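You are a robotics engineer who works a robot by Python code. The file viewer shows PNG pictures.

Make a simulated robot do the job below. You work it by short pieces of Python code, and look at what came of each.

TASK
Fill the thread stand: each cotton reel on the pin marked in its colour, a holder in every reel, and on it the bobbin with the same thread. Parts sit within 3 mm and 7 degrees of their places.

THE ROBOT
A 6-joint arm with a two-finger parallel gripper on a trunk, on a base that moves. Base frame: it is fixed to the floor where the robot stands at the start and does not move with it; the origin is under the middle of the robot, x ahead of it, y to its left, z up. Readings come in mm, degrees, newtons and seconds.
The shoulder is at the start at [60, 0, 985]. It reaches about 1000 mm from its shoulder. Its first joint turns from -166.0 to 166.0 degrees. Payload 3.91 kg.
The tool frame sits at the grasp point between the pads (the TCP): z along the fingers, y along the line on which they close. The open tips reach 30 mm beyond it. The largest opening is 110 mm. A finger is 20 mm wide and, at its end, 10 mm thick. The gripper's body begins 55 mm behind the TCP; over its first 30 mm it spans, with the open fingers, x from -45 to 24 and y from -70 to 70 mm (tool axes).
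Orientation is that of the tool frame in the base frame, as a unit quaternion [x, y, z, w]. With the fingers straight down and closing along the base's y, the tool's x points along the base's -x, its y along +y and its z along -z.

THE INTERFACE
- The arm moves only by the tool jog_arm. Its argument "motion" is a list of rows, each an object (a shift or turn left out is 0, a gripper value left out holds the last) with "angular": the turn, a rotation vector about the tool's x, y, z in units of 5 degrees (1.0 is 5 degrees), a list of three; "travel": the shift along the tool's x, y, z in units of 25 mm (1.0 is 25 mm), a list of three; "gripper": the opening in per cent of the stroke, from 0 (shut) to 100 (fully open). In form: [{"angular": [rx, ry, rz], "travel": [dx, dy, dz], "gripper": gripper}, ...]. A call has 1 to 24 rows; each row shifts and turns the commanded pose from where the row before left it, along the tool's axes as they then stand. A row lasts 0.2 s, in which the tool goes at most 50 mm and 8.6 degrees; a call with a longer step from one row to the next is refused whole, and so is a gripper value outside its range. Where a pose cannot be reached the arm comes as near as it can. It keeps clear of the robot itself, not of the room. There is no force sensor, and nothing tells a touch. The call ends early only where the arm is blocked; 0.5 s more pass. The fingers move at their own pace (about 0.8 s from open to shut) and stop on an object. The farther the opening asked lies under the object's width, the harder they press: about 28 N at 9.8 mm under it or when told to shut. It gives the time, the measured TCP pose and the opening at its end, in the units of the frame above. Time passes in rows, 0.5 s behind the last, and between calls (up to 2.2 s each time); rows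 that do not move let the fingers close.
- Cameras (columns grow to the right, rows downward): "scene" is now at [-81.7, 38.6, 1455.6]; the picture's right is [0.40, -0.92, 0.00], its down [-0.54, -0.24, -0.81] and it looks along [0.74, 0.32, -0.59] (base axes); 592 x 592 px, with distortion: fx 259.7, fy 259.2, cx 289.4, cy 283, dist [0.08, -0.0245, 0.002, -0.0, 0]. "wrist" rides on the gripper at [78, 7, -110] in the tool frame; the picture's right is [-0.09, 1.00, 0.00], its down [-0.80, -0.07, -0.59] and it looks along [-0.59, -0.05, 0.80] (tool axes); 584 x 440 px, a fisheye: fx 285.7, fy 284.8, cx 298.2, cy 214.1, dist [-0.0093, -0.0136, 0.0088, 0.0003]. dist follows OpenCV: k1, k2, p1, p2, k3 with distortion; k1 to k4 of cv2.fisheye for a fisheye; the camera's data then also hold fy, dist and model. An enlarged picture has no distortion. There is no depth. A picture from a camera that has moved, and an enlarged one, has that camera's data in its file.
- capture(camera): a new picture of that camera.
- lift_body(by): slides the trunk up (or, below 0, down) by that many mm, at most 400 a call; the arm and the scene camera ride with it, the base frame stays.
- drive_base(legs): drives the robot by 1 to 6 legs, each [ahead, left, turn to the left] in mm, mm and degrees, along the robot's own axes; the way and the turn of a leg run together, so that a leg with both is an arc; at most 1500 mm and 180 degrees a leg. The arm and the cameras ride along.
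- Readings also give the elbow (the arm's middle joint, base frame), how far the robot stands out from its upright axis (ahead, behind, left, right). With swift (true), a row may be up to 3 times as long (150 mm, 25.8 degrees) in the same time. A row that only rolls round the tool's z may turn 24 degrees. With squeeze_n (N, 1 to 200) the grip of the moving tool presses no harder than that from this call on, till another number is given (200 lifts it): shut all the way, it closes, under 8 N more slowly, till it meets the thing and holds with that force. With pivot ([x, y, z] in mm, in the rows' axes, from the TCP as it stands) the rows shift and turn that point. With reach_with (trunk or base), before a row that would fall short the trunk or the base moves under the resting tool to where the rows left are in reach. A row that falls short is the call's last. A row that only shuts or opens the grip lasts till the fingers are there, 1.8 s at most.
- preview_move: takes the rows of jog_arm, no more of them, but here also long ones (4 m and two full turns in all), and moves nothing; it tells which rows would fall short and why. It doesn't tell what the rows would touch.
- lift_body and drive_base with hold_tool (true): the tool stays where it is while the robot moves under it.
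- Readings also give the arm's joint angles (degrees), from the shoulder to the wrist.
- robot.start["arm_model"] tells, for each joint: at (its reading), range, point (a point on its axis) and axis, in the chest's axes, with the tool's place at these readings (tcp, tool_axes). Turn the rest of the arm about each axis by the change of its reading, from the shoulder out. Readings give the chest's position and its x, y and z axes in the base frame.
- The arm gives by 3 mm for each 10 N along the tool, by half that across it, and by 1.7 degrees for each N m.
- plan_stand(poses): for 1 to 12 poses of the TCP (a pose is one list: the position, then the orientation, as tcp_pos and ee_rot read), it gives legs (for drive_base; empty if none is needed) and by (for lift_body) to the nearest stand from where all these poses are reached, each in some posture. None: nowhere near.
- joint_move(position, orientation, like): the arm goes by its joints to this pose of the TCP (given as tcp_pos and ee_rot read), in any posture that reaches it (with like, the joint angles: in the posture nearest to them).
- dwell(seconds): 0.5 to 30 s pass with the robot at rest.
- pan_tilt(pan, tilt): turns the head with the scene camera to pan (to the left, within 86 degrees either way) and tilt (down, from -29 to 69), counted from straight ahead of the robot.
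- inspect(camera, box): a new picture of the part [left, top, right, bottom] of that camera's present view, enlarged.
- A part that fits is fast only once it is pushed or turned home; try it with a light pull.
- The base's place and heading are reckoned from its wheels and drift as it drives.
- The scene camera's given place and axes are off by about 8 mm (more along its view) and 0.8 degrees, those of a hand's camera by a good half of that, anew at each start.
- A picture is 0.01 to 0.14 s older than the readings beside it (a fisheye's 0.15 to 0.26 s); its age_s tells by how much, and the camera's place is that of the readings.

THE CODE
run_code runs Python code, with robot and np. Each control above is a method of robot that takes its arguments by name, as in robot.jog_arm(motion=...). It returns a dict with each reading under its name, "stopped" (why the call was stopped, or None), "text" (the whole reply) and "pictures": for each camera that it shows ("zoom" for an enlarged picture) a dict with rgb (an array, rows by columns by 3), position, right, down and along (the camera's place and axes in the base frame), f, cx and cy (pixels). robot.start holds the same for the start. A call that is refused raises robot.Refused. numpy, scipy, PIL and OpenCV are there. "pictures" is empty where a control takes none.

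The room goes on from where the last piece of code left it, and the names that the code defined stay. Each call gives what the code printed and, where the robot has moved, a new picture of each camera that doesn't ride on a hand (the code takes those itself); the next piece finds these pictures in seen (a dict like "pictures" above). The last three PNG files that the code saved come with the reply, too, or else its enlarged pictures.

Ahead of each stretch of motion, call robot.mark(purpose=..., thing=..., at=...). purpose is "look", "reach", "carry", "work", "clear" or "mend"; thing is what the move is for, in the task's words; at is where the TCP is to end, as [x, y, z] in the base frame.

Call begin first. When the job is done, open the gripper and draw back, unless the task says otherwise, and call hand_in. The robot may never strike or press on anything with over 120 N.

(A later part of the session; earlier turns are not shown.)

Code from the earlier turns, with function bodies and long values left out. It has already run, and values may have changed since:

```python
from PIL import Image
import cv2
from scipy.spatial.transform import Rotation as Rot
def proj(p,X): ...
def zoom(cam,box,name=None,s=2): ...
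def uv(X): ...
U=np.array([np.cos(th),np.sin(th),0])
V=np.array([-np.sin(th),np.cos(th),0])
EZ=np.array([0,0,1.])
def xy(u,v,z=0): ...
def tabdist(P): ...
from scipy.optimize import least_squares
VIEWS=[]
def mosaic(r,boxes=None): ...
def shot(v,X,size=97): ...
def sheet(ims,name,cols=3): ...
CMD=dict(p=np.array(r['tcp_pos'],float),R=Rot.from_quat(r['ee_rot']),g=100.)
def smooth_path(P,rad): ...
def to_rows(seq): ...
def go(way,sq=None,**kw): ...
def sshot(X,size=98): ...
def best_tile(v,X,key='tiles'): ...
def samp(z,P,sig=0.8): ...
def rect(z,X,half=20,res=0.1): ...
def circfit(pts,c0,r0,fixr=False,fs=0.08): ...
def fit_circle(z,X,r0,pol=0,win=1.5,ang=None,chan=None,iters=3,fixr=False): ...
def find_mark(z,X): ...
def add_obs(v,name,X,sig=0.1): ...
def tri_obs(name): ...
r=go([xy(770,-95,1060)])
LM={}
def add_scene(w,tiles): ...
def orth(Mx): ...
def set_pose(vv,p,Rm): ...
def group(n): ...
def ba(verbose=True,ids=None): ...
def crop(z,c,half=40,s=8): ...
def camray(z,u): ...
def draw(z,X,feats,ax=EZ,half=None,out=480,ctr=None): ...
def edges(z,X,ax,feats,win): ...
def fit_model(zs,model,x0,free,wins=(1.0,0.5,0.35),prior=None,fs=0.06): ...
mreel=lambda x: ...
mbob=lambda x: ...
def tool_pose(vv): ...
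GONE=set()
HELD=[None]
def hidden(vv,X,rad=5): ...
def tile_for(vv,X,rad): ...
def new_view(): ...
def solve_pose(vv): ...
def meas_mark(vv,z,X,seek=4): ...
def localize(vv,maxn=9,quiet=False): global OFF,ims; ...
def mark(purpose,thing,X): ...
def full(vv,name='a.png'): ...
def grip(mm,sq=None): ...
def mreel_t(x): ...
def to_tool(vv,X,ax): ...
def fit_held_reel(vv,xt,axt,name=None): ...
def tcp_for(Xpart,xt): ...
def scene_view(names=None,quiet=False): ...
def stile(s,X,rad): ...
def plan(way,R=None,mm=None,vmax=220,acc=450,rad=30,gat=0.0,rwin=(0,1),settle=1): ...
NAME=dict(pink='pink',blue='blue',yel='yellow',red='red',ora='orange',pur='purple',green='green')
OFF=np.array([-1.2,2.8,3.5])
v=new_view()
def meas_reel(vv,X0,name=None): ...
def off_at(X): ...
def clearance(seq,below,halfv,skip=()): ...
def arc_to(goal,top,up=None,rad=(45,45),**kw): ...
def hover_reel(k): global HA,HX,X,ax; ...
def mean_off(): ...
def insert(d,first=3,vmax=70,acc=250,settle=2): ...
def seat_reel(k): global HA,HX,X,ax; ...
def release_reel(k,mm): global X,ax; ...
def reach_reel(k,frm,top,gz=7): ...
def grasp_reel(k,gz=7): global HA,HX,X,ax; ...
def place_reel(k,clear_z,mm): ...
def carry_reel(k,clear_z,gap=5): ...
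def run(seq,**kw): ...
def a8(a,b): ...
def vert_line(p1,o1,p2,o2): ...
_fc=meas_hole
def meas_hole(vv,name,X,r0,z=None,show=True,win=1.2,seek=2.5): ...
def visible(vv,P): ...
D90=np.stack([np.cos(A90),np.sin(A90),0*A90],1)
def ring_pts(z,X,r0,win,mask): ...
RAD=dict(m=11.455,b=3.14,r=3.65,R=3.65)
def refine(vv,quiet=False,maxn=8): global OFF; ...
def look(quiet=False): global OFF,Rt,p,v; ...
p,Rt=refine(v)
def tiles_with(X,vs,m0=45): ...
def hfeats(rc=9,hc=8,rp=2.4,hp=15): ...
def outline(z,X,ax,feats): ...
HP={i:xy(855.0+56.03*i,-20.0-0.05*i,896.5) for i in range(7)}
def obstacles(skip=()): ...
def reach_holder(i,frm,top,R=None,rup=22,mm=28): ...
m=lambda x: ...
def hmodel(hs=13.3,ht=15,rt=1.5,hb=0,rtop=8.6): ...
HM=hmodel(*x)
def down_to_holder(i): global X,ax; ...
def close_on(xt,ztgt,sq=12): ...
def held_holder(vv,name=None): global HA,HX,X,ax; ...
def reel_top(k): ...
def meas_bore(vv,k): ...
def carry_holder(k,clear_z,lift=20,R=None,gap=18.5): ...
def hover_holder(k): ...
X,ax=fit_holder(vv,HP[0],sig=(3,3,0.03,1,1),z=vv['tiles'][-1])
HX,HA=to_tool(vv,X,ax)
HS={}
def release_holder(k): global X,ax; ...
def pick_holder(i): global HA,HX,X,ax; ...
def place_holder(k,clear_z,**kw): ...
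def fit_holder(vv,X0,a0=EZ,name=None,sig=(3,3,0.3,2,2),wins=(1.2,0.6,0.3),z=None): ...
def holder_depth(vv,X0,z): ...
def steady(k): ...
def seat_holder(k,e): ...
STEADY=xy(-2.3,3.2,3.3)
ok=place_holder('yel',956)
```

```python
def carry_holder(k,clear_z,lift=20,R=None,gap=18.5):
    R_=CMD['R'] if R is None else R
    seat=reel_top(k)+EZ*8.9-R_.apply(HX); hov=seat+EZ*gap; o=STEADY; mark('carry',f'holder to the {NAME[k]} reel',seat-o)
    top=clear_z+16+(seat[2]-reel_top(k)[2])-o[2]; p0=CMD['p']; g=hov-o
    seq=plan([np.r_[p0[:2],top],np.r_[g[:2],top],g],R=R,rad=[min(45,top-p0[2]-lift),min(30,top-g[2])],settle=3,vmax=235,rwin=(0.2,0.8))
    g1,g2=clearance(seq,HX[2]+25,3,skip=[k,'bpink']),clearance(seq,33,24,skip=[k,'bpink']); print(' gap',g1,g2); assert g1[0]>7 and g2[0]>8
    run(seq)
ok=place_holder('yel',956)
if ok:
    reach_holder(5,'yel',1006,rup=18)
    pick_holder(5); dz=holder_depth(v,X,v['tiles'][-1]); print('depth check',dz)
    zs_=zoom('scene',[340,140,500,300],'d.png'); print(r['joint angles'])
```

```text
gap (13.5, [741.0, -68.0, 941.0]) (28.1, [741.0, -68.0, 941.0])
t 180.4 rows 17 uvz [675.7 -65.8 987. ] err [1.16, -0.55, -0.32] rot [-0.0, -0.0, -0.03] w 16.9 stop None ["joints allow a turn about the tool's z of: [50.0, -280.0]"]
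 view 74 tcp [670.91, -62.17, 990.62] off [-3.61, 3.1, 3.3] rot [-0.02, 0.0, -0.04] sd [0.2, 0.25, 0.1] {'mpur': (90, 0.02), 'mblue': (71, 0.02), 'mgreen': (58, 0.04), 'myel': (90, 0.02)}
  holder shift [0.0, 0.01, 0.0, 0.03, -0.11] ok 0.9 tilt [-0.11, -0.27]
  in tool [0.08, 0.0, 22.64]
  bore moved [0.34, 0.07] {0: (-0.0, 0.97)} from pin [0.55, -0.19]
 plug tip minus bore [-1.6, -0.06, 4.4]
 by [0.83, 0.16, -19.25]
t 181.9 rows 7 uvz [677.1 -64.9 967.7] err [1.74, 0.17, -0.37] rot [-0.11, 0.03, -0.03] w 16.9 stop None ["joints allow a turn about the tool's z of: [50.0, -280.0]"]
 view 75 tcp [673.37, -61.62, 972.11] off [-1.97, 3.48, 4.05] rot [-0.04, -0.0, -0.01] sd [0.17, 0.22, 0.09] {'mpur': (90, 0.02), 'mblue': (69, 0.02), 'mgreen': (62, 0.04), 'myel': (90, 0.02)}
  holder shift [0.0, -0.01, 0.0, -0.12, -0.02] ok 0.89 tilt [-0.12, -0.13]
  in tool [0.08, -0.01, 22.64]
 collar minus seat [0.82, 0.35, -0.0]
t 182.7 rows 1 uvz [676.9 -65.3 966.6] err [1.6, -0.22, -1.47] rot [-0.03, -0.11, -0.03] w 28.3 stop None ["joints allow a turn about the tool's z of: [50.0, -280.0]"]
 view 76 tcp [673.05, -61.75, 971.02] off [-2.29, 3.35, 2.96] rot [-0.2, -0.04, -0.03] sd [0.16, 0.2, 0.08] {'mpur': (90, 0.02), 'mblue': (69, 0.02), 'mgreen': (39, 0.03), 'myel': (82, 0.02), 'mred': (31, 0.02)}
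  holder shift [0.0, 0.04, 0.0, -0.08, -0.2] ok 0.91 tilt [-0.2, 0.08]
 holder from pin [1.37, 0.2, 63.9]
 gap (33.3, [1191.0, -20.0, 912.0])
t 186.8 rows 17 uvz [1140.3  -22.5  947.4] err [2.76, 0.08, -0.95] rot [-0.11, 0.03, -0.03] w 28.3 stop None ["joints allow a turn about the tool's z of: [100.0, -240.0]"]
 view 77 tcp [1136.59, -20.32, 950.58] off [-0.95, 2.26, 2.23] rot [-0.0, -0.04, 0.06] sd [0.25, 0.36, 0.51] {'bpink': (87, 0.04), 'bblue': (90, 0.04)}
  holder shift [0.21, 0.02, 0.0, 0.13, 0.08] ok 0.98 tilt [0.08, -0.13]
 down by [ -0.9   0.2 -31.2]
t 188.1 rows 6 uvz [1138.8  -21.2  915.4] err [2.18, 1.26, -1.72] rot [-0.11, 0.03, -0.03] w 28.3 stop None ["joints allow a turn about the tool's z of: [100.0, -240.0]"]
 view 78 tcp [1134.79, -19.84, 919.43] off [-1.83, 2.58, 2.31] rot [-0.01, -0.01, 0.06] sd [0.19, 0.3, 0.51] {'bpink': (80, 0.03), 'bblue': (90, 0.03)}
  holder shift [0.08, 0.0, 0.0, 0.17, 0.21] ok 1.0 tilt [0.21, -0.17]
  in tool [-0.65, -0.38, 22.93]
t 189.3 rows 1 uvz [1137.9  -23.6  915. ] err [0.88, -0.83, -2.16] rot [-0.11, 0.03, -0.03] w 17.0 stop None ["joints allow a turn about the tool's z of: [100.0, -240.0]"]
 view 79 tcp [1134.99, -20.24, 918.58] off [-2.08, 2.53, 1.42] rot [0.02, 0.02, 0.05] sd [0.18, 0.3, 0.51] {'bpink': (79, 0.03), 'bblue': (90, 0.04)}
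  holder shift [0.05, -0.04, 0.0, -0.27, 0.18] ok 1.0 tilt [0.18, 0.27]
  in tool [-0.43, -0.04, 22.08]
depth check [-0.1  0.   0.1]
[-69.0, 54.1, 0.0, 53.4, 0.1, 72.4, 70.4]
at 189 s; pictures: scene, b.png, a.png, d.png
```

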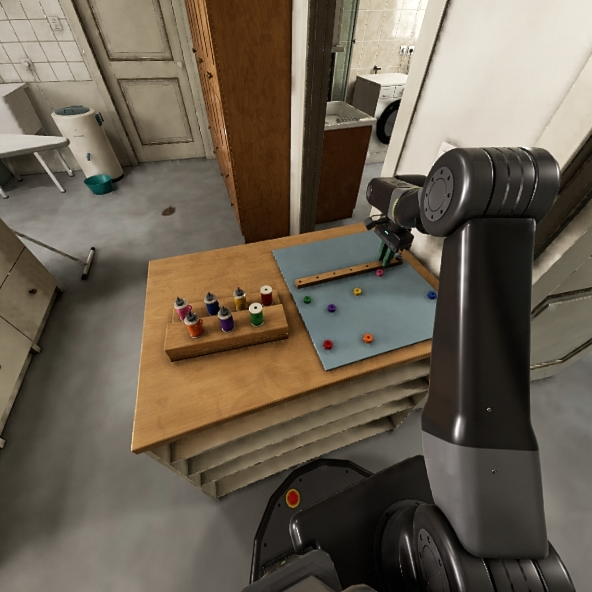

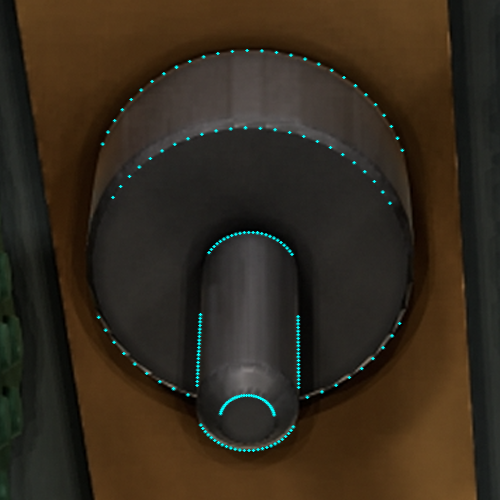

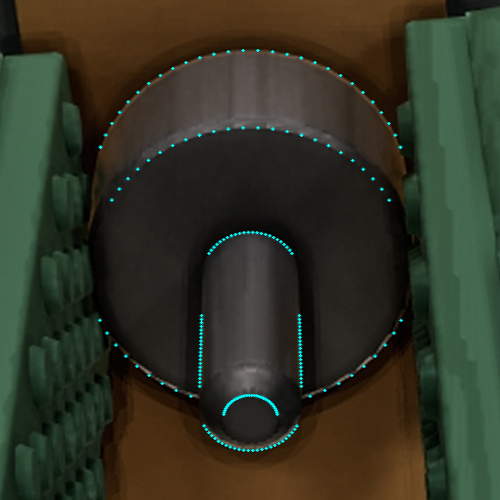

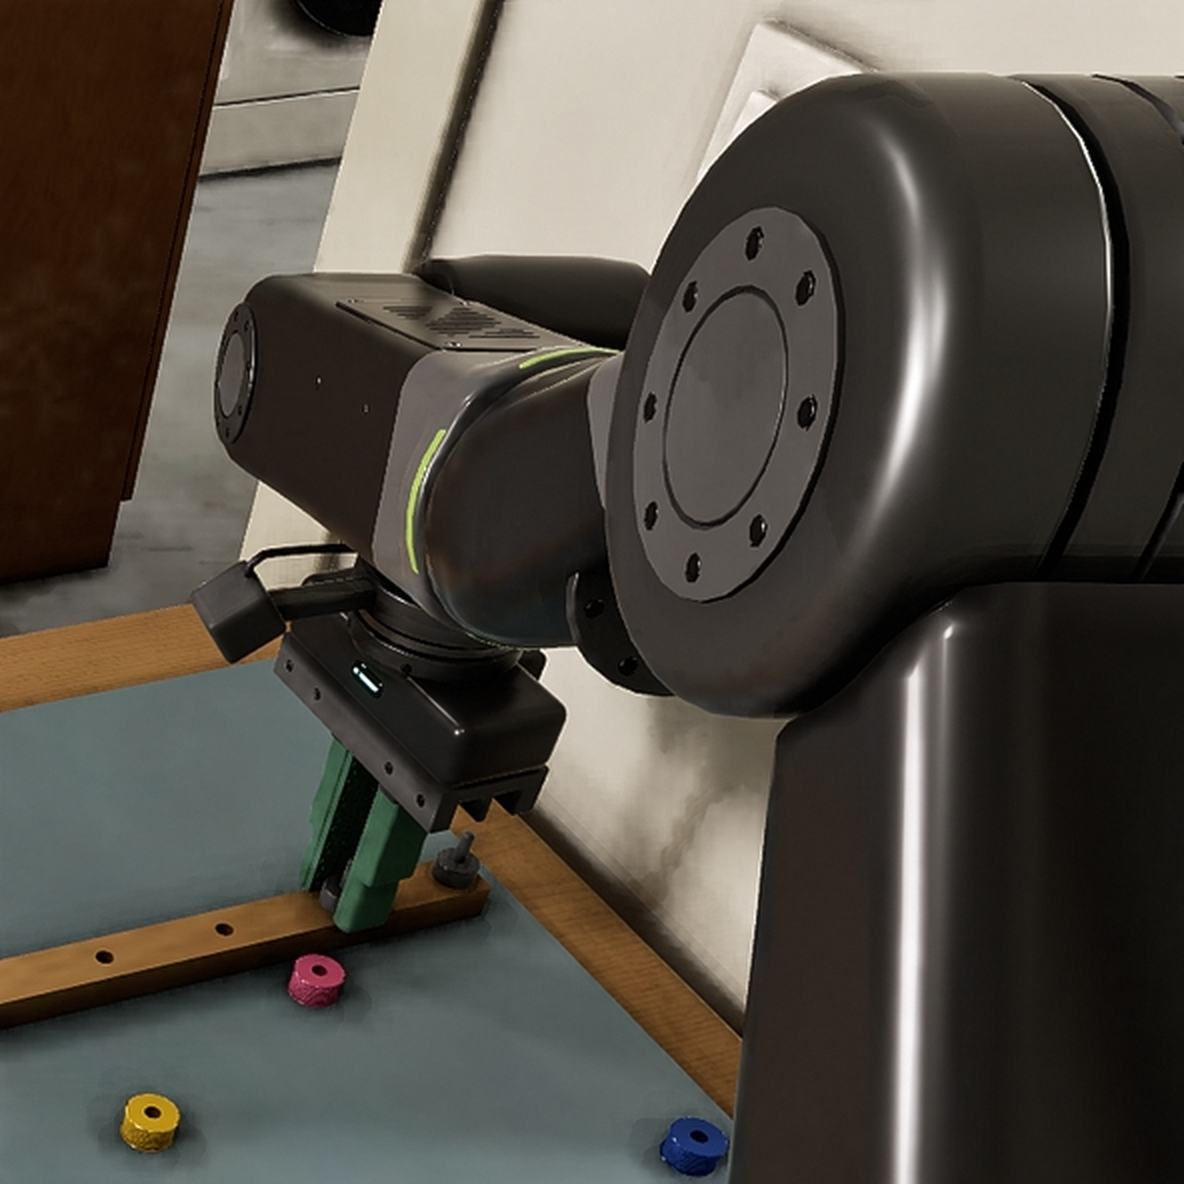

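```python
ok=place_holder('green',985)
zs_=zoom('scene',[140,160,300,320]); zs_.update(position=VIEWS[4]['pose'][0]); zs_['right'],zs_['down'],zs_['along']=VIEWS[4]['pose'][1].T
def wrist_overlay(z,tcp,Rt_,j1):
    az=np.radians(34.4-j1); fw=np.array([np.cos(az),np.sin(az),0]); lf=np.cross(EZ,fw); Wc=tcp-Rt_[:,2]*205
    im=cv2.resize(z['rgb'],None,fx=2,fy=2,interpolation=cv2.INTER_CUBIC); a=np.linspace(0,2*np.pi,50)[:,None]
    for off,rad,c in [(-50,50,(255,0,0)),(0,50,(0,255,0)),(90,40,(0,200,255))]:
        cv2.polylines(im,[np.int32(proj(z,Wc+lf*off+rad*(np.cos(a)*fw+np.sin(a)*EZ))*2)],True,c,1)
    return im
Image.fromarray(wrist_overlay(zs_,p,Rt,r['joint angles'][0])).save('d.png')
```

```text
gap (32.2, [1191.0, -20.0, 912.0]) (32.2, [1191.0, -20.0, 912.0])
t 193.9 rows 19 uvz [ 703.2 -148.8 1015.9] err [2.57, -2.41, -0.87] rot [-0.03, -0.11, -0.03] w 17.0 stop None ["joints allow a turn about the tool's z of: [50.0, -280.0]"]
 view 80 tcp [698.68, -143.39, 1019.87] off [-1.93, 3.05, 3.1] rot [-0.1, -0.0, -0.03] sd [0.22, 0.15, 0.15] {'mpur': (71, 0.02), 'mgreen': (90, 0.02), 'myel': (32, 0.03), 'mred': (59, 0.02)}
  holder shift [0.03, 0.02, 0.0, 0.02, -0.22] ok 0.84 tilt [-0.07, 0.38]
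  in tool [-0.46, -0.02, 22.08]
  bore moved [0.2, 0.03] {0: (-0.0, 1.0)} from pin [-0.39, -0.45]
 plug tip minus bore [0.22, -0.36, 4.2]
 by [-0.21, 0.31, -19.15]
t 195.4 rows 7 uvz [ 702.8 -147.1  997.6] err [2.39, -0.92, -0.01] rot [-0.0, -0.0, -0.03] w 17.0 stop None ["joints allow a turn about the tool's z of: [50.0, -280.0]"]
 view 81 tcp [699.07, -143.47, 1001.3] off [-1.33, 2.65, 3.69] rot [-0.04, 0.01, -0.05] sd [0.21, 0.13, 0.14] {'mpur': (68, 0.02), 'mgreen': (86, 0.02), 'myel': (28, 0.02), 'mred': (59, 0.02)}
  holder shift [-0.04, -0.01, 0.0, -0.03, 0.08] ok 0.91 tilt [0.03, 0.34]
  in tool [-0.42, -0.02, 22.08]
 collar minus seat [0.53, -0.27, -0.26]
t 196.4 rows 1 uvz [ 702.6 -145.6  995.9] err [2.23, 0.49, -1.71] rot [-0.03, -0.11, 0.08] w 28.8 stop None ["joints allow a turn about the tool's z of: [50.0, -280.0]"]
 view 82 tcp [698.94, -143.02, 1000.39] off [-1.46, 3.11, 2.78] rot [-0.04, -0.04, -0.06] sd [0.27, 0.14, 0.17] {'mpur': (69, 0.02), 'mgreen': (75, 0.02), 'mred': (59, 0.02)}
  holder shift [-0.32, 0.57, 0.0, -0.25, -0.36] ok 0.88 tilt [-0.36, 0.25]
 holder from pin [-0.17, -0.15, 63.9]
at 196 s; pictures: scene, b.png, c.png, d.png
```

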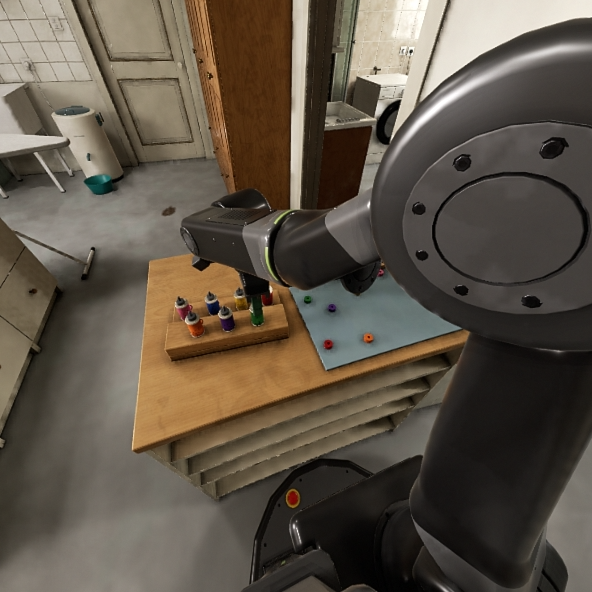

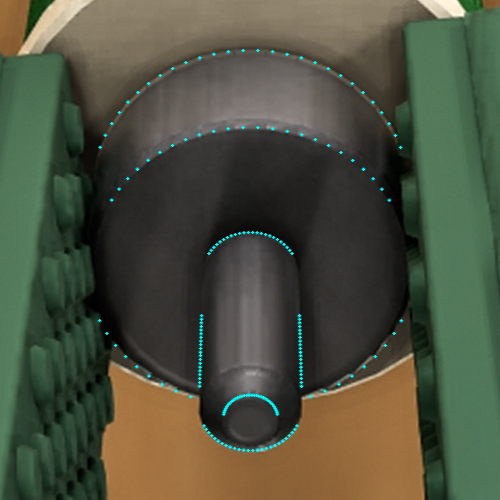

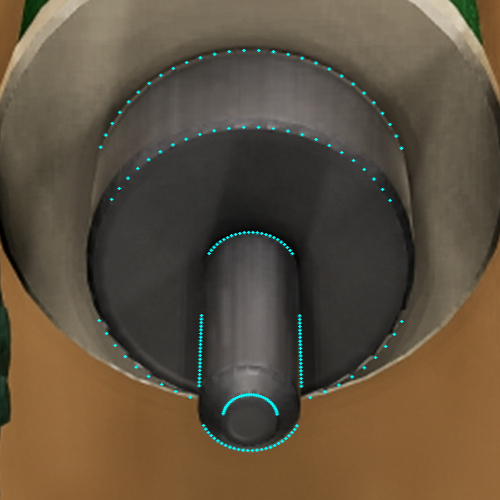

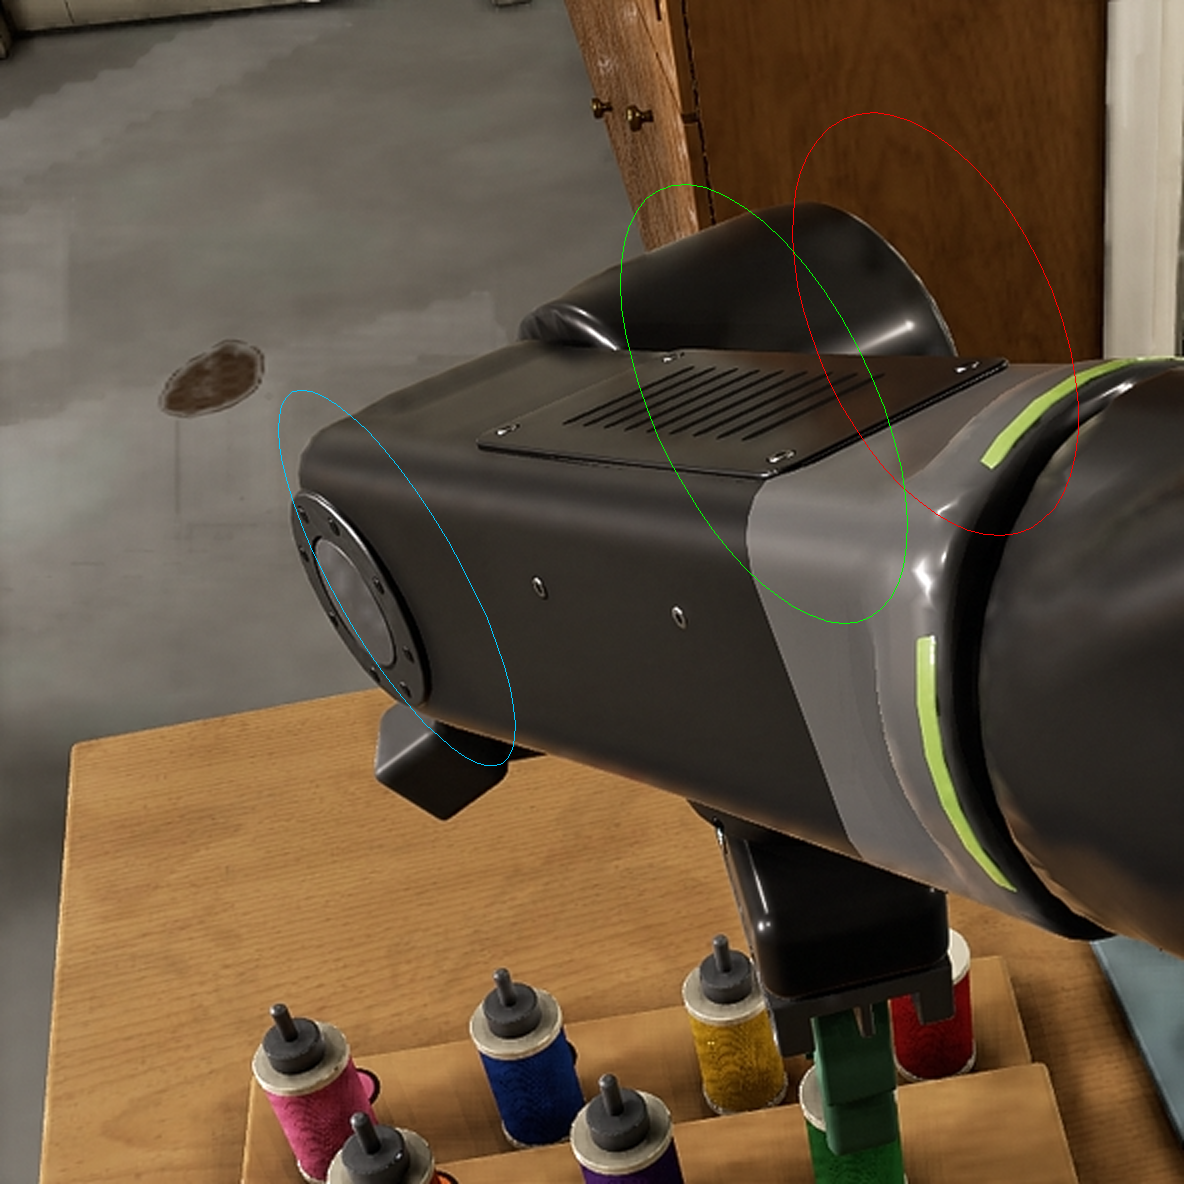

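```python
reach_holder(6,'green',1034,rup=18)
pick_holder(6); dz=holder_depth(v,X,v['tiles'][-1]); print('depth check',dz)
if abs(dz[2])>0.5: HX,HA=to_tool(v,X+xy(*dz)*0.7,EZ)
ok=place_holder('red',958)
```

```text
gap (39.3, [630.0, -136.0, 971.0])
t 200.8 rows 18 uvz [1195.3  -22.7  946. ] err [2.13, -0.05, -2.42] rot [-0.0, -0.0, 0.08] w 28.1 stop None ["joints allow a turn about the tool's z of: [100.0, -230.0]"]
 view 83 tcp [1191.88, -21.3, 950.05] off [-1.26, 1.36, 1.63] rot [-0.01, -0.01, 0.06] sd [0.33, 0.34, 0.4] {'bpink': (90, 0.04), 'bblue': (90, 0.04)}
  holder shift [0.3, 0.17, 0.0, 0.06, 0.22] ok 1.0 tilt [0.22, -0.06]
 down by [ -0.2   0.9 -30.9]
t 202.0 rows 6 uvz [1194.3  -22.3  916.4] err [1.4, -0.55, -1.08] rot [-0.14, -0.08, 0.08] w 28.1 stop None ["joints allow a turn about the tool's z of: [100.0, -230.0]"]
 view 84 tcp [1191.3, -20.03, 919.24] off [-1.62, 1.75, 1.75] rot [0.0, 0.0, 0.06] sd [0.28, 0.29, 0.4] {'bpink': (90, 0.04), 'bblue': (90, 0.02)}
  holder shift [0.05, -0.01, 0.0, 0.1, 0.31] ok 1.0 tilt [0.31, -0.1]
  in tool [-0.24, -0.1, 22.74]
t 203.5 rows 1 uvz [1194.6  -23.7  916.1] err [1.53, -1.84, -1.54] rot [0.22, -0.06, 0.08] w 17.0 stop None ["joints allow a turn about the tool's z of: [100.0, -230.0]"]
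 view 85 tcp [1191.18, -19.68, 919.45] off [-1.9, 2.2, 1.81] rot [0.01, 0.01, 0.07] sd [0.28, 0.28, 0.4] {'bpink': (90, 0.03), 'bblue': (90, 0.03)}
  holder shift [-0.02, 0.42, 0.0, 0.19, 0.33] ok 0.94 tilt [0.33, -0.19]
  in tool [-0.28, -0.04, 22.95]
depth check [-0.2  0.   0.4]
 gap (39.7, [672.0, -62.0, 941.0]) (36.8, [699.0, -143.0, 971.0])
t 207.9 rows 18 uvz [745.3 -72.5 987.7] err [1.83, -1.2, 0.05] rot [0.03, 0.11, 0.08] w 17.0 stop None ["joints allow a turn about the tool's z of: [60.0, -280.0]"]
 view 86 tcp [740.12, -68.55, 990.55] off [-3.4, 2.77, 2.9] rot [-0.04, 0.17, -0.09] sd [0.08, 0.15, 0.09] {'mpur': (28, 0.02), 'mgreen': (90, 0.02), 'myel': (71, 0.02), 'mred': (90, 0.02), 'bgreen': (90, 0.03), 'bred': (90, 0.04)}
  holder shift [-0.01, 0.03, 0.0, 0.26, -0.02] ok 0.88 tilt [0.47, -0.4]
  in tool [-0.27, -0.0, 22.95]
  bore moved [0.23, -0.03] {0: (-0.0, 0.93)} from pin [0.13, 0.34]
 plug tip minus bore [-1.59, -0.22, 4.0]
 by [0.92, 0.16, -19.05]
t 209.4 rows 7 uvz [745.4 -71.6 968.9] err [0.93, -0.42, 0.3] rot [0.03, 0.11, 0.08] w 17.0 stop None ["joints allow a turn about the tool's z of: [60.0, -280.0]"]
 view 87 tcp [742.55, -68.3, 972.12] off [-1.89, 2.86, 3.51] rot [0.04, 0.14, -0.07] sd [0.08, 0.17, 0.09] {'mgreen': (90, 0.01), 'myel': (69, 0.02), 'mred': (90, 0.01), 'bgreen': (90, 0.12), 'bred': (90, 0.06)}
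  holder shift [-0.01, -0.02, 0.0, -0.18, -0.03] ok 0.84 tilt [0.41, -0.29]
  in tool [-0.26, -0.02, 22.95]
 collar minus seat [1.02, -0.12, -0.34]
t 210.4 rows 1 uvz [745.4 -72.6 967. ] err [1.0, -1.42, -1.6] rot [-0.0, -0.0, 0.08] w 28.0 stop None ["joints allow a turn about the tool's z of: [60.0, -280.0]"]
 view 88 tcp [741.98, -68.74, 971.17] off [-2.45, 2.42, 2.56] rot [-0.05, 0.05, -0.07] sd [0.07, 0.13, 0.09] {'mgreen': (90, 0.02), 'myel': (69, 0.02), 'mred': (78, 0.02), 'bgreen': (90, 0.04), 'bred': (90, 0.04)}
  holder shift [-0.52, 0.0, 0.0, -0.05, -0.59] ok 0.87 tilt [-0.59, 0.05]
 holder from pin [0.64, 0.22, 63.9]
at 210 s; pictures: scene, a.png, b.png, c.png
```

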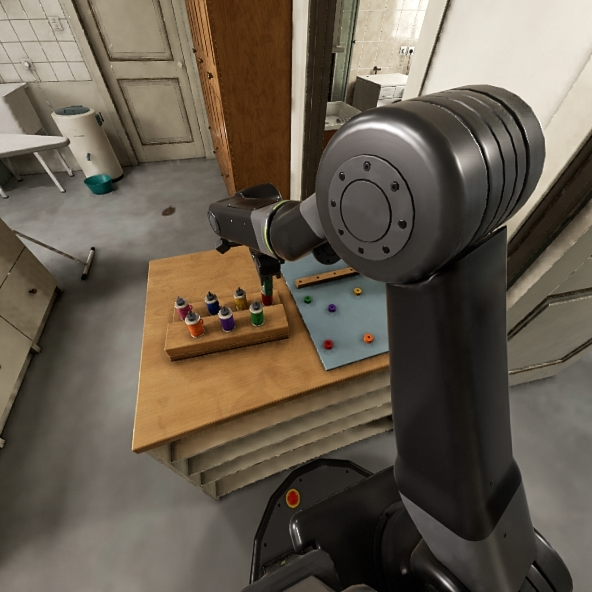

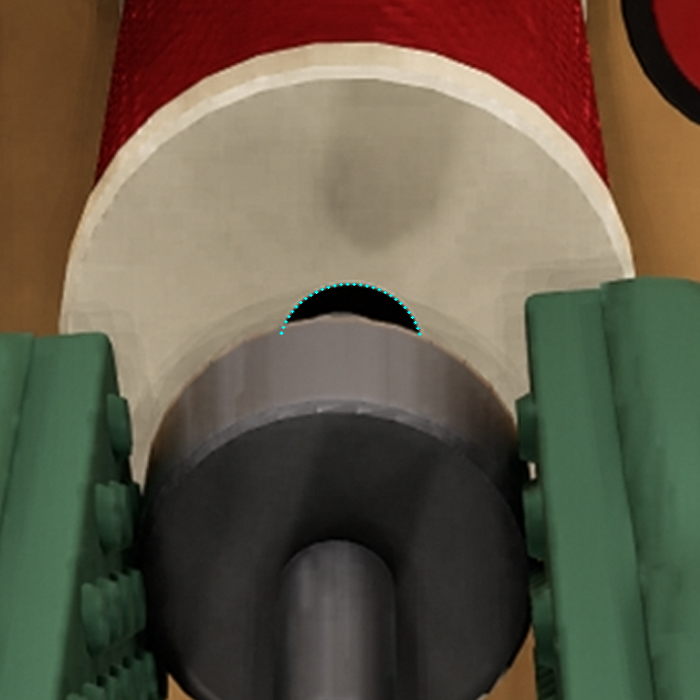

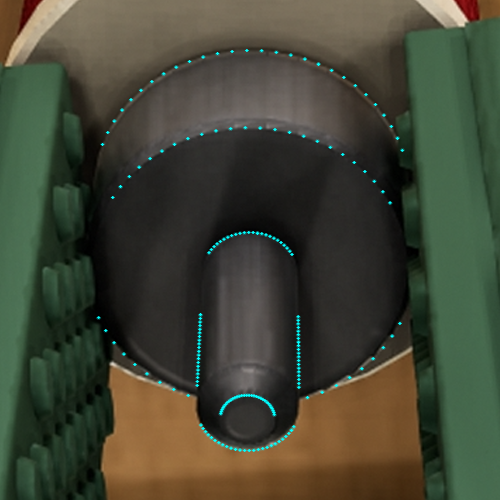

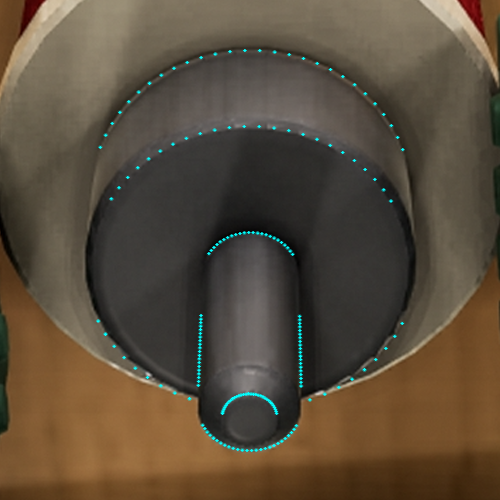

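```python
def bmodel(rt=9.9,hb=11.5,rb=9.9): return [('circ',0,3.14,0,355,1),('circ',0,rt,125,235),('circ',-hb,rb,-55,55)]
ims=[]
for i,n in [(46,'bgreen'),(54,'bgreen'),(54,'bpur'),(60,'byel'),(78,'bpink'),(84,'bpink'),(14,'bora'),(6,'bpur')]:
    vv=VIEWS[i]; z,mm_=best_tile(vv,LM[n]); m=lambda x:(LM[n]+xy(x[0],x[1]),EZ,bmodel(x[2],x[3],x[2]))
    x,q=fit_model([z],m,[0,0,9.9,11.7],range(4),wins=(0.35,0.25,0.2)); print(i,n,np.round(x,2).tolist(),q); ims.append(draw(z,*m(x)[::2],out=460))
sheet(ims,'a.png',4)
# bar holes from wrist close-ups already taken and the scene camera
s=scene_view(['bgreen','bred','bpur','byel'])
for i in range(2):
    X0=np.r_[HP[i][:2],887.6]; z=stile(s,X0,8); X_,rr,e,q=_fc(s,'o',X0,3.6,z,False); print(i,np.round(uv(X_),2).tolist(),rr,q,uv(HP[i]))
z=VIEWS[48]['tiles'][-1]; print(_fc(VIEWS[48],'o',np.r_[HP[0][:2],887.6],3.6,z,False), uv(_fc(VIEWS[48],'o',np.r_[HP[0][:2],887.6],3.6,z,False)[0]))
```

```text
46 bgreen [-0.02, 0.07, 10.16, 11.28] {0: (0.04, 1.0), 1: (-0.01, 1.0), 2: (0.01, 1.0)}
54 bgreen [0.03, 0.01, 10.15, 12.03] {0: (0.02, 1.0), 1: (0.0, 1.0), 2: (0.0, 0.91)}
54 bpur [-0.04, 0.0, 10.06, 11.35] {0: (0.03, 1.0), 1: (-0.01, 1.0), 2: (-0.01, 0.95)}
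60 byel [-0.01, 0.0, 9.84, 11.85] {0: (0.02, 1.0), 1: (-0.01, 1.0), 2: (0.01, 1.0)}
78 bpink [0.01, 0.01, 9.86, 12.55] {0: (0.02, 1.0), 1: (-0.01, 1.0), 2: (0.01, 1.0)}
84 bpink [0.01, 0.01, 10.03, 9.86] {0: (0.04, 1.0), 1: (0.0, 1.0), 2: (-0.01, 1.0)}
14 bora [-0.01, 0.01, 9.98, 11.78] {0: (0.02, 1.0), 1: (0.0, 1.0), 2: (-0.0, 1.0)}
6 bpur [-0.06, -0.03, 10.1, 11.32] {0: (0.03, 1.0), 1: (0.0, 1.0), 2: (-0.0, 1.0)}
 scene 89 [-0.3  0.4  0.4] {'bgreen': 0.05, 'bred': 0.01, 'bpur': 0.1, 'byel': 0.05} []
0 [855.08, -19.95, 887.6] 3.7051662336889373 0.8 [855.1 -19.9 896.5]
1 [911.14, -20.03, 887.6] 3.7333396437827866 0.7833333333333333 [911.2 -19.9 896.5]
(array([729.5, 446.5, 887.6]), np.float64(3.78228222235024), 0.020153290564085102, 1.0) [855.  -19.8 887.6]
at 210 s; pictures: a.png
```

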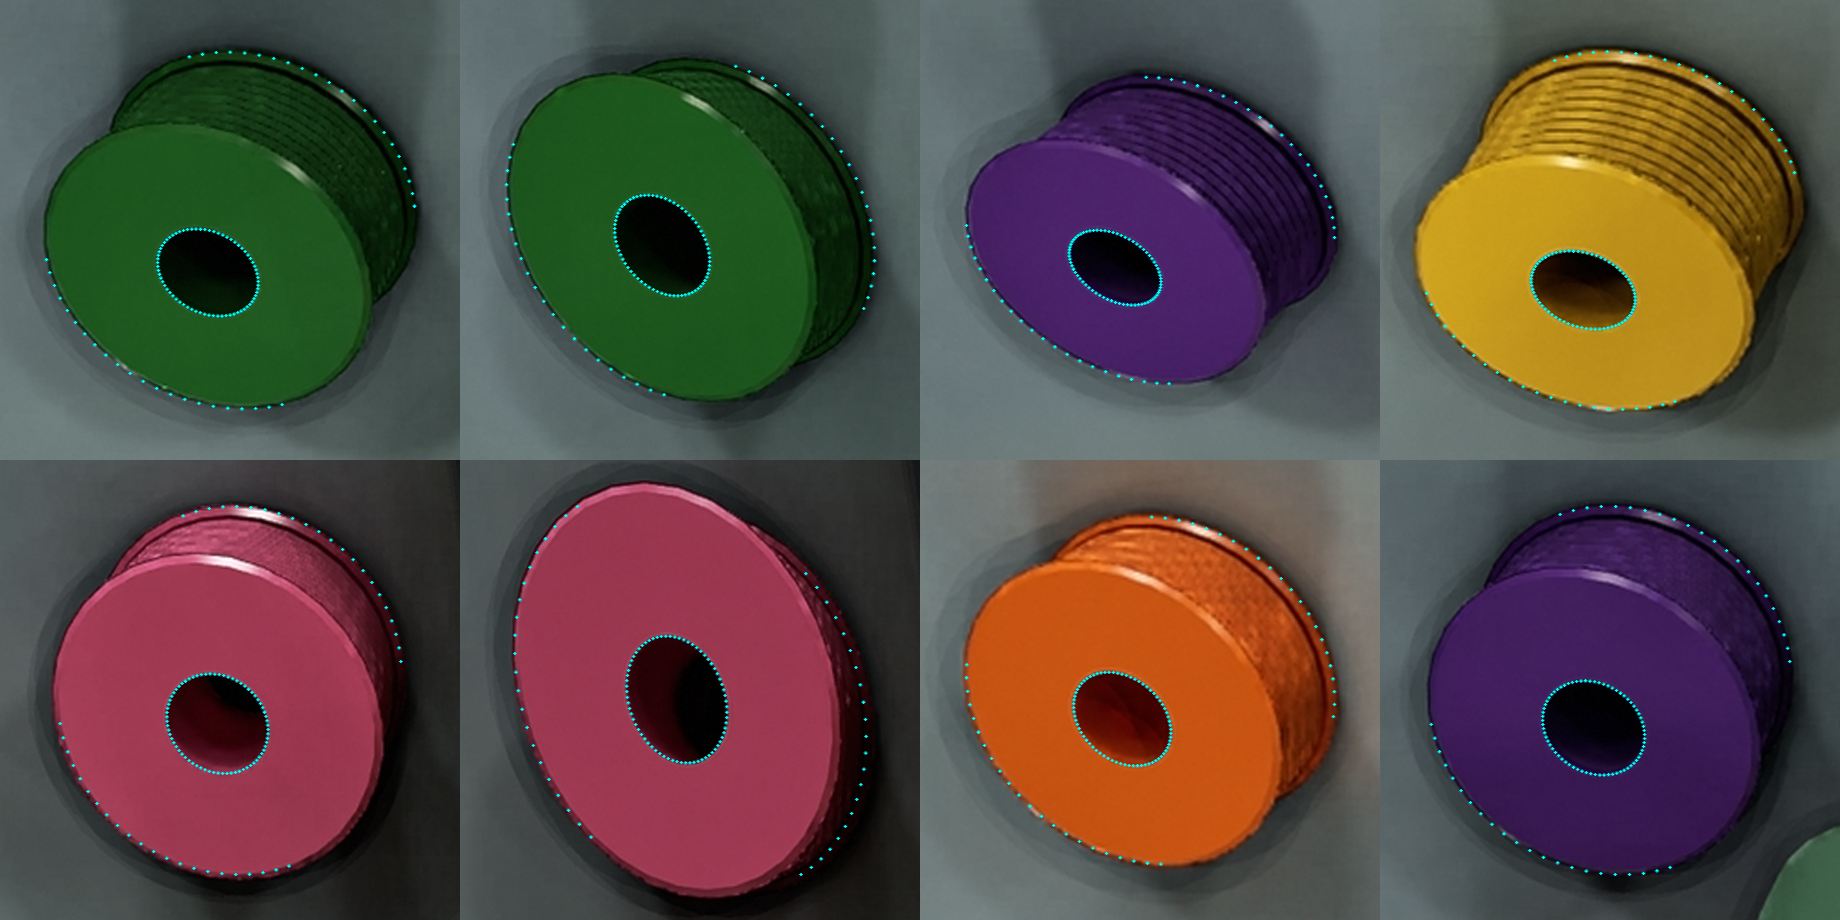

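```python
for i in range(7): LM['o%d'%i]=xy(855.05+56.03*i,-19.92-0.05*i,887.6)
RAD['o']=3.78; RAD['b']=3.16
_ring=ring_pts
def refine(vv,quiet=False,maxn=7):
    global OFF
    F=[]
    for n in sorted([n for n in LM if n not in GONE and n[0] in 'mbo'],key=lambda n:np.linalg.norm(LM[n]-vv['pose'][0])):
        m=visible(vv,LM[n]+D90*RAD[n[0]])
        if m.mean()>(0.3 if n[0]=='m' else 0.9) and len(F)<maxn: F.append((n,m,tile_for(vv,LM[n],RAD[n[0]]+3)))
    p0,R0=vv['prior']; x=np.r_[vv['pose'][0]-p0,np.degrees(Rot.from_matrix(vv['pose'][1]@R0.T).as_rotvec())]; E=[]
    for win in (1.6,0.8,0.4):
        E=[(n,ring_pts(z,LM[n],RAD[n[0]],win,m)) for n,m,z in F]; E=[(n,d) for n,d in E if d is not None]
        if not E: break
        def g(x):
            Rm=Rot.from_rotvec(np.radians(x[3:])).as_matrix()@R0; c=p0+x[:3]; o=[]
            for n,d in E:
                w=d@Rm.T; Q=c+w*((LM[n][2]-c[2])/w[:,2])[:,None]; o.append(np.hypot(*(Q-LM[n])[:,:2].T)-RAD[n[0]])
            return o
        sc=max(0.06,win/6)
        def f(x):
            o=[np.sign(e)*np.sqrt(np.log1p((e/sc)**2))*sc/dict(m=0.2,b=0.45,o=0.7)[n[0]] for (n,d),e in zip(E,g(x))]
            return np.concatenate(o+[x/[1.2,1.2,1.0,.12,.12,.12]])
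        s_=least_squares(f,x); x=s_.x; set_pose(vv,p0+x[:3],Rot.from_rotvec(np.radians(x[3:])).as_matrix()@R0)
        vv['sd']=np.sqrt(np.diag(np.linalg.inv(s_.jac.T@s_.jac)))
    p_,Rt_=tool_pose(vv); OFF=p_-vv['cmd']['p']; tilt=np.degrees(Rot.from_matrix(Rt_@vv['cmd']['R'].as_matrix().T).as_rotvec())
    if not E: vv['bad']=True
    if not quiet: print(' view',vv['id'],'tcp',np.round(uv(p_),2).tolist(),'off',np.round(uv(OFF),2).tolist(),'rot',np.round(uv(tilt),2).tolist(),'sd',np.round(vv['sd'][:3],2).tolist(),{n:round(float(np.median(abs(e))),2) for (n,d),e in zip(E,g(x))} if E else None)
    return p_,Rt_
def fit_bob(vv,X0,a0=EZ,name=None):
    z=shot(vv,X0-a0*3,size=84); set_pose(vv,*vv['pose'])
    X1,rr,e,q=_fc(vv,'b',X0,3.16,z,False,seek=2)
    m=lambda x:(X1,Rot.from_rotvec(np.radians(x[0]*U+x[1]*V)).apply(a0),[('circ',-11.4,10.1,-50,50)])
    x,q2=fit_model([z],m,[0,0],[0,1],wins=(0.3,0.2),prior=lambda x:x/1.0); ax_=m(x)[1]
    if name: Image.fromarray(draw(z,X1,bmodel(10.1,11.4,10.1),a0,out=500)).save(name)
    print('  bobbin shift',np.round(uv(X1-X0),2).tolist(),'r',round(rr,2),'ok',round(q,2),'tilt hint',np.round(x,1).tolist(),q2); assert q>0.7
    return X1
def reach_bob(k,frm,top,R=None):
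    X=LM['b'+k]; o=off_at(X); mark('reach',NAME[k]+' bobbin',X+EZ*20-o)
    p0=CMD['p']; up=np.r_[p0[:2],top-o[2]]; goal=X+EZ*(30+14)-o; over=np.r_[goal[:2],up[2]]
    seq=plan([up,over,goal],R=R,rad=[18,75],mm=30,settle=2,gat=0.2,vmax=235,rwin=(0.25,0.8)); g=clearance(seq,30,28,skip=[frm,'b'+k]); print(' gap',g); assert g[0]>8
    run(seq); look()
def down_to_bob(k):
    global X
    X=fit_bob(v,LM['b'+k]); tgt=X+EZ*20.2; st=xy(-2.0,2.4,2.9-1.2*(X@U-860)/330)
    d=tgt-p+(OFF-st)*0.5; print(' down by',uv(d)); assert np.hypot(*d[:2])<4.5
    go([CMD['p']+d],vmax=80,acc=280,settle=2); look(); X=fit_bob(v,LM['b'+k],name='b.png'); xt,_=to_tool(v,X,EZ); print('  in tool',np.round(xt,2).tolist()); return xt
def pick_bob(k):
    global X,HX,HA
    xt=down_to_bob(k); close_on(xt,20.2); GONE.add('b'+k); HELD[0]=(10,19,33); look()
    X=fit_bob(v,LM['b'+k],name='a.png'); HX,HA=to_tool(v,X,EZ); print('  in tool',np.round(HX,2).tolist()); assert 17<r['width']<21
reach_bob('blue','red',1006); full(v,'a.png'); zs_=zoom('scene',[370,170,530,330],'d.png')
```

```text
gap (33.5, [699.0, -143.0, 971.0])
t 214.5 rows 17 uvz [1198.9 -181.9  923.6] err [1.69, -2.72, -1.43] rot [-0.08, 0.14, 0.08] w 30.1 stop None ["joints allow a turn about the tool's z of: [110.0, -230.0]"]
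 view 90 tcp [1195.81, -178.3, 926.84] off [-1.43, 0.85, 1.81] rot [-0.08, -0.0, 0.04] sd [0.38, 0.29, 0.31] {'bblue': 0.02, 'o6': 0.04}
at 215 s; pictures: scene, a.png, d.png
```

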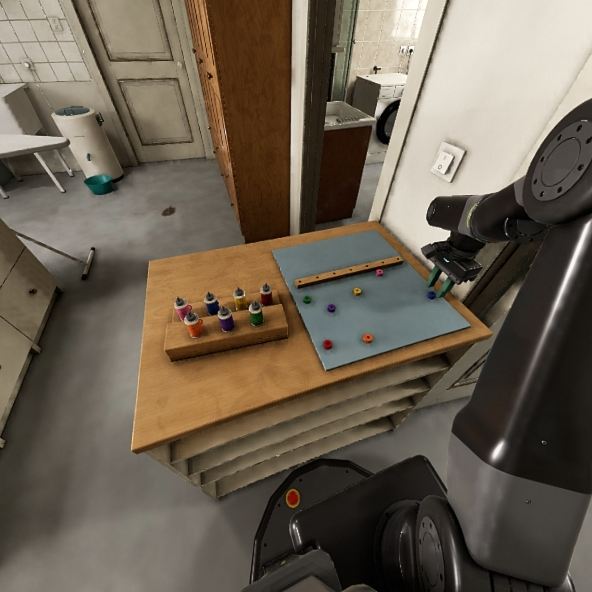

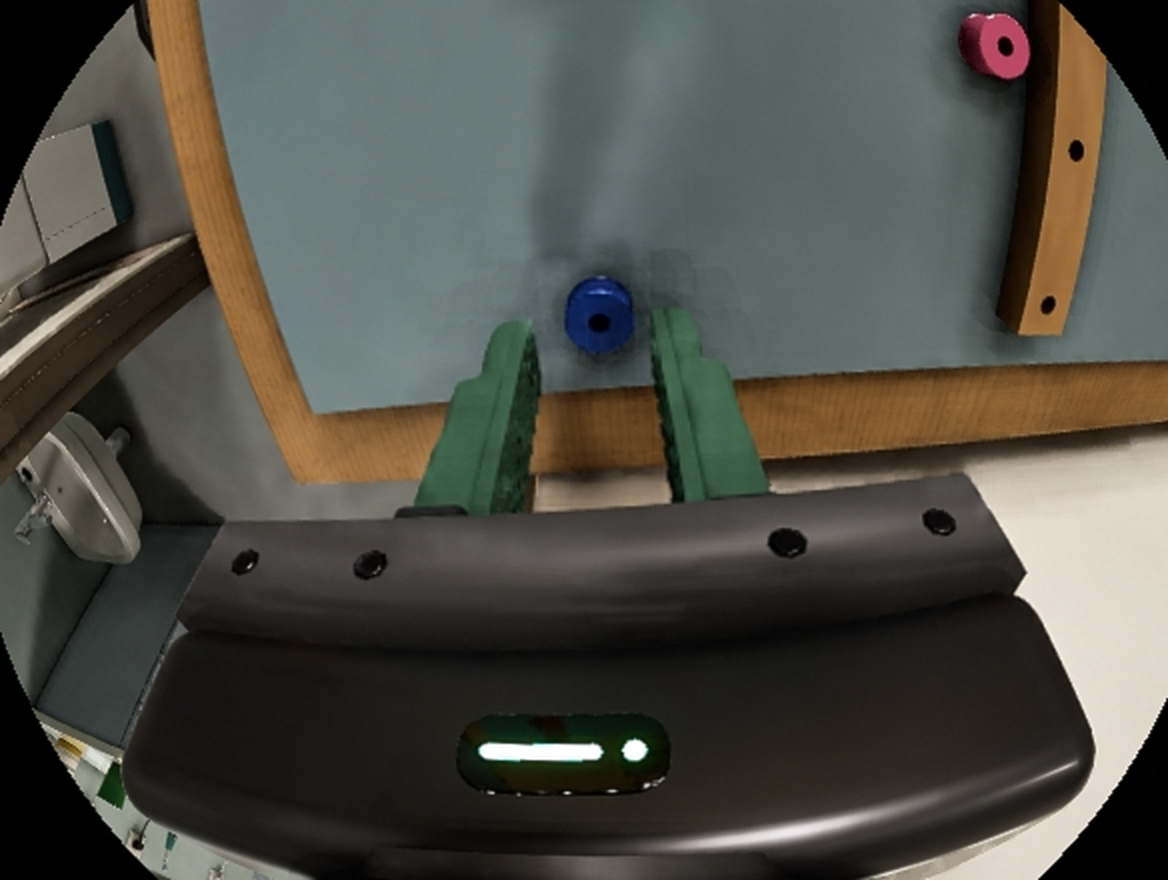

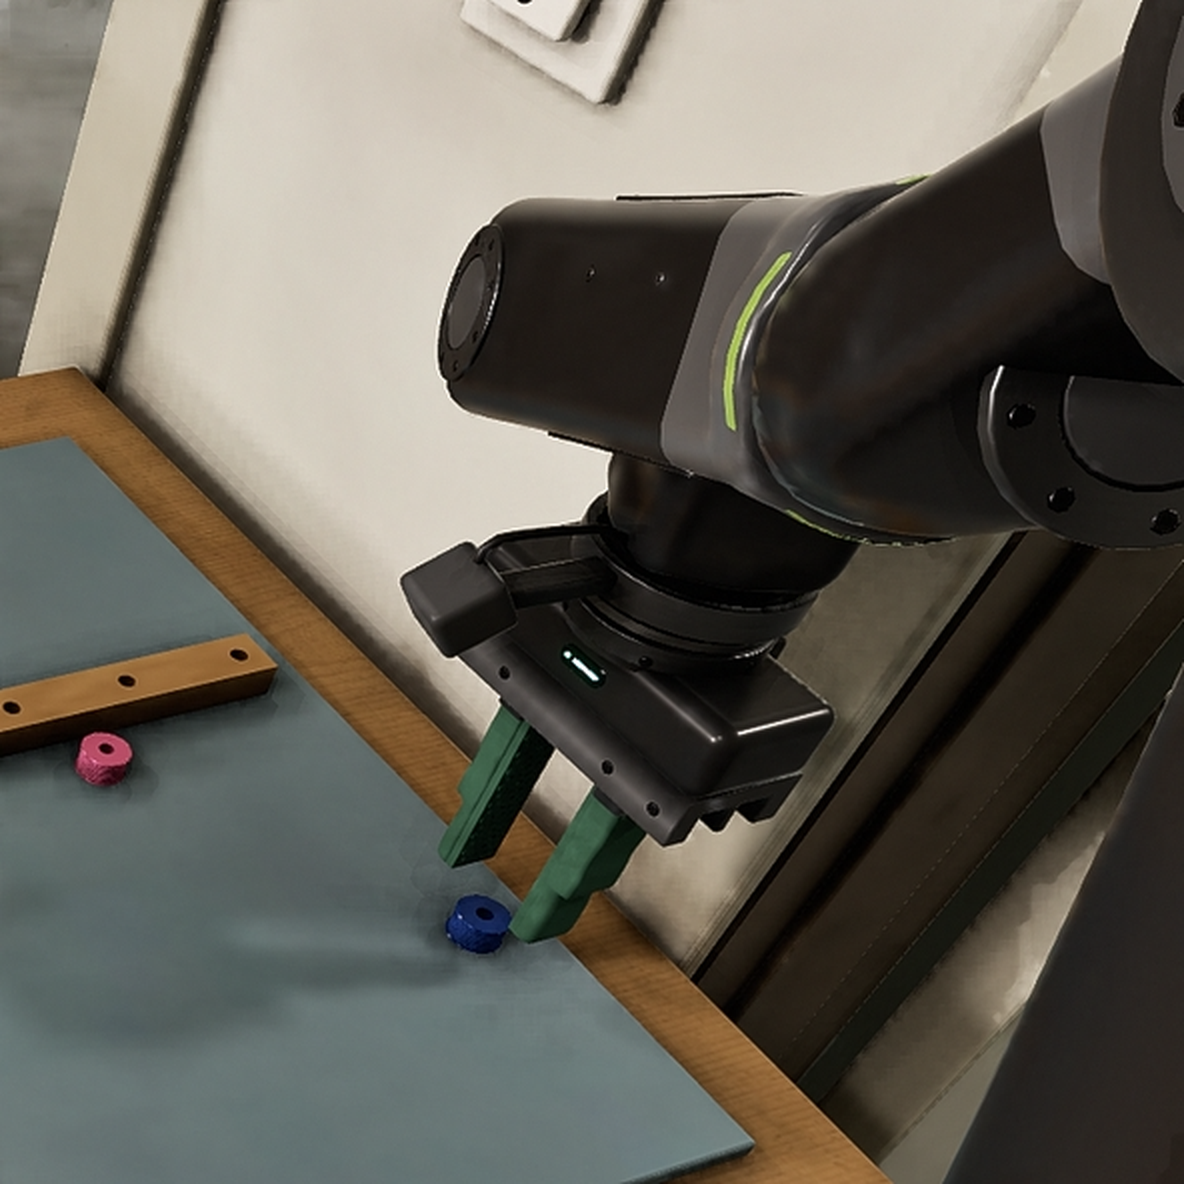

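```python
def pick_bob(k):
    global X,HX,HA
    xt=down_to_bob(k); close_on(xt,20.2); look(); GONE.add('b'+k); HELD[0]=(10,19,33)
    X=fit_bob(v,LM['b'+k],name='a.png'); HX,HA=to_tool(v,X,EZ); print('  in tool',np.round(HX,2).tolist()); assert 17<r['width']<21
STB=xy(-1.9,3.15,3.4)
def carry_bob(k,R=None,gap=3.5):
    R_=CMD['R'] if R is None else R
    seat=HS[k]+EZ*11.7-R_.apply(HX); hov=seat+EZ*(15+gap); o=STB; mark('carry',f'{NAME[k]} bobbin to the holder in the {NAME[k]} reel',seat-o)
    p0=CMD['p']; g=hov-o
    for extra in range(10,60,4):
        top=g[2]+extra
        seq=plan([np.r_[p0[:2],top],np.r_[g[:2],top],g],R=R,rad=[min(70,top-p0[2]-22),min(30,top-g[2])],settle=3,vmax=225,acc=380,rwin=(0.2,0.75))
        g1=clearance(seq[3:],33,25,skip=[k])
        if g1[0]>12: break
    print(' extra',extra,'gap',g1); assert g1[0]>12
    run(seq)
HNEAR=[('circ',-8.47,9.02,-65,65),('circ',0,8.6,-55,55,1)]
def hover_bob(k):
    global X,HX
    look(); X=fit_bob(v,p+Rt@HX,Rt@HA); HX,_=to_tool(v,X,EZ); ax_=Rt@HA
    z=shot(v,HS[k],size=84); set_pose(v,*v['pose']); X0=HS[k]; m=lambda x:(X0+xy(x[0],x[1]),EZ,HNEAR)
    x,q=fit_model([z],lambda x:(m(x)[0],EZ,HNEAR[:1]),[0,0],[0,1],wins=(0.8,0.4)); x,q=fit_model([z],m,x,[0,1],wins=(0.3,0.22)); Xh=m(x)[0]; print('  holder moved',np.round(x,2).tolist(),q)
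    Image.fromarray(draw(z,Xh,HNEAR,half=170,out=600,ctr=Xh)).save('c.png')
    assert min(b for a,b in q.values())>0.6; HS[k]=Xh
    e=X-ax_*11.7-(Xh+EZ*15); print(' bobbin bottom minus tip',np.round(uv(e),2).tolist(),'in tool',np.round(HX,2).tolist()); return e
pick_bob('blue'); carry_bob('blue'); e=hover_bob('blue')
```

```text
bobbin shift [-0.01, 0.01, 0.0] r 3.18 ok 1.0 tilt hint [0.2, -0.3] {0: (-0.0, 1.0)}
 down by [ -0.1   0.7 -23.3]
t 215.8 rows 6 uvz [1198.3 -179.7  900.3] err [1.2, -1.19, -1.44] rot [-0.19, 0.17, 0.08] w 30.1 stop None ["joints allow a turn about the tool's z of: [110.0, -230.0]"]
 view 91 tcp [1194.67, -177.29, 903.56] off [-2.45, 1.2, 1.82] rot [-0.03, 0.02, 0.07] sd [0.36, 0.24, 0.3] {'bblue': 0.02, 'o6': 0.04}
  bobbin shift [-0.02, -0.0, 0.0] r 3.18 ok 0.99 tilt hint [0.2, -0.2] {0: (0.0, 1.0)}
  in tool [-0.72, 0.42, 20.27]
t 217.0 rows 1 uvz [1198.8 -180.8  899.6] err [1.16, -2.7, -2.1] rot [0.03, 0.11, 0.08] w 20.1 stop None ["joints allow a turn about the tool's z of: [110.0, -230.0]"]
 view 92 tcp [1195.08, -176.86, 903.22] off [-2.54, 1.26, 1.53] rot [0.02, 0.01, -0.03] sd [0.35, 0.24, 0.29] {'bblue': 0.02, 'o6': 0.03}
  bobbin shift [0.05, 0.03, 0.0] r 3.19 ok 0.97 tilt hint [-0.1, 0.0] {0: (-0.0, 1.0)}
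  in tool [-0.38, 0.01, 19.94]
 extra 14 gap (14.3, [742.0, -68.0, 965.0])
t 222.3 rows 23 uvz [606.3 -58.  997.1] err [2.81, -0.17, 0.85] rot [0.14, 0.08, 0.08] w 20.1 stop None ["joints allow a turn about the tool's z of: [50.0, -290.0]"]
 view 93 tcp [600.52, -55.27, 999.66] off [-3.02, 2.58, 3.41] rot [-0.02, 0.08, -0.05] sd [0.21, 0.26, 0.1] {'mora': 0.02, 'mpink': 0.02, 'mpur': 0.02, 'mblue': 0.02}
  bobbin shift [0.01, 0.03, 0.0] r 3.19 ok 0.97 tilt hint [0.5, 0.5] {0: (-0.01, 1.0)}
  holder moved [-0.14, -0.24] {0: (0.02, 0.85), 1: (-0.06, 0.82)}
 bobbin bottom minus tip [-1.01, -0.32, 3.51] in tool [-0.39, 0.04, 19.94]
at 222 s; pictures: scene, b.png, a.png, c.png
```

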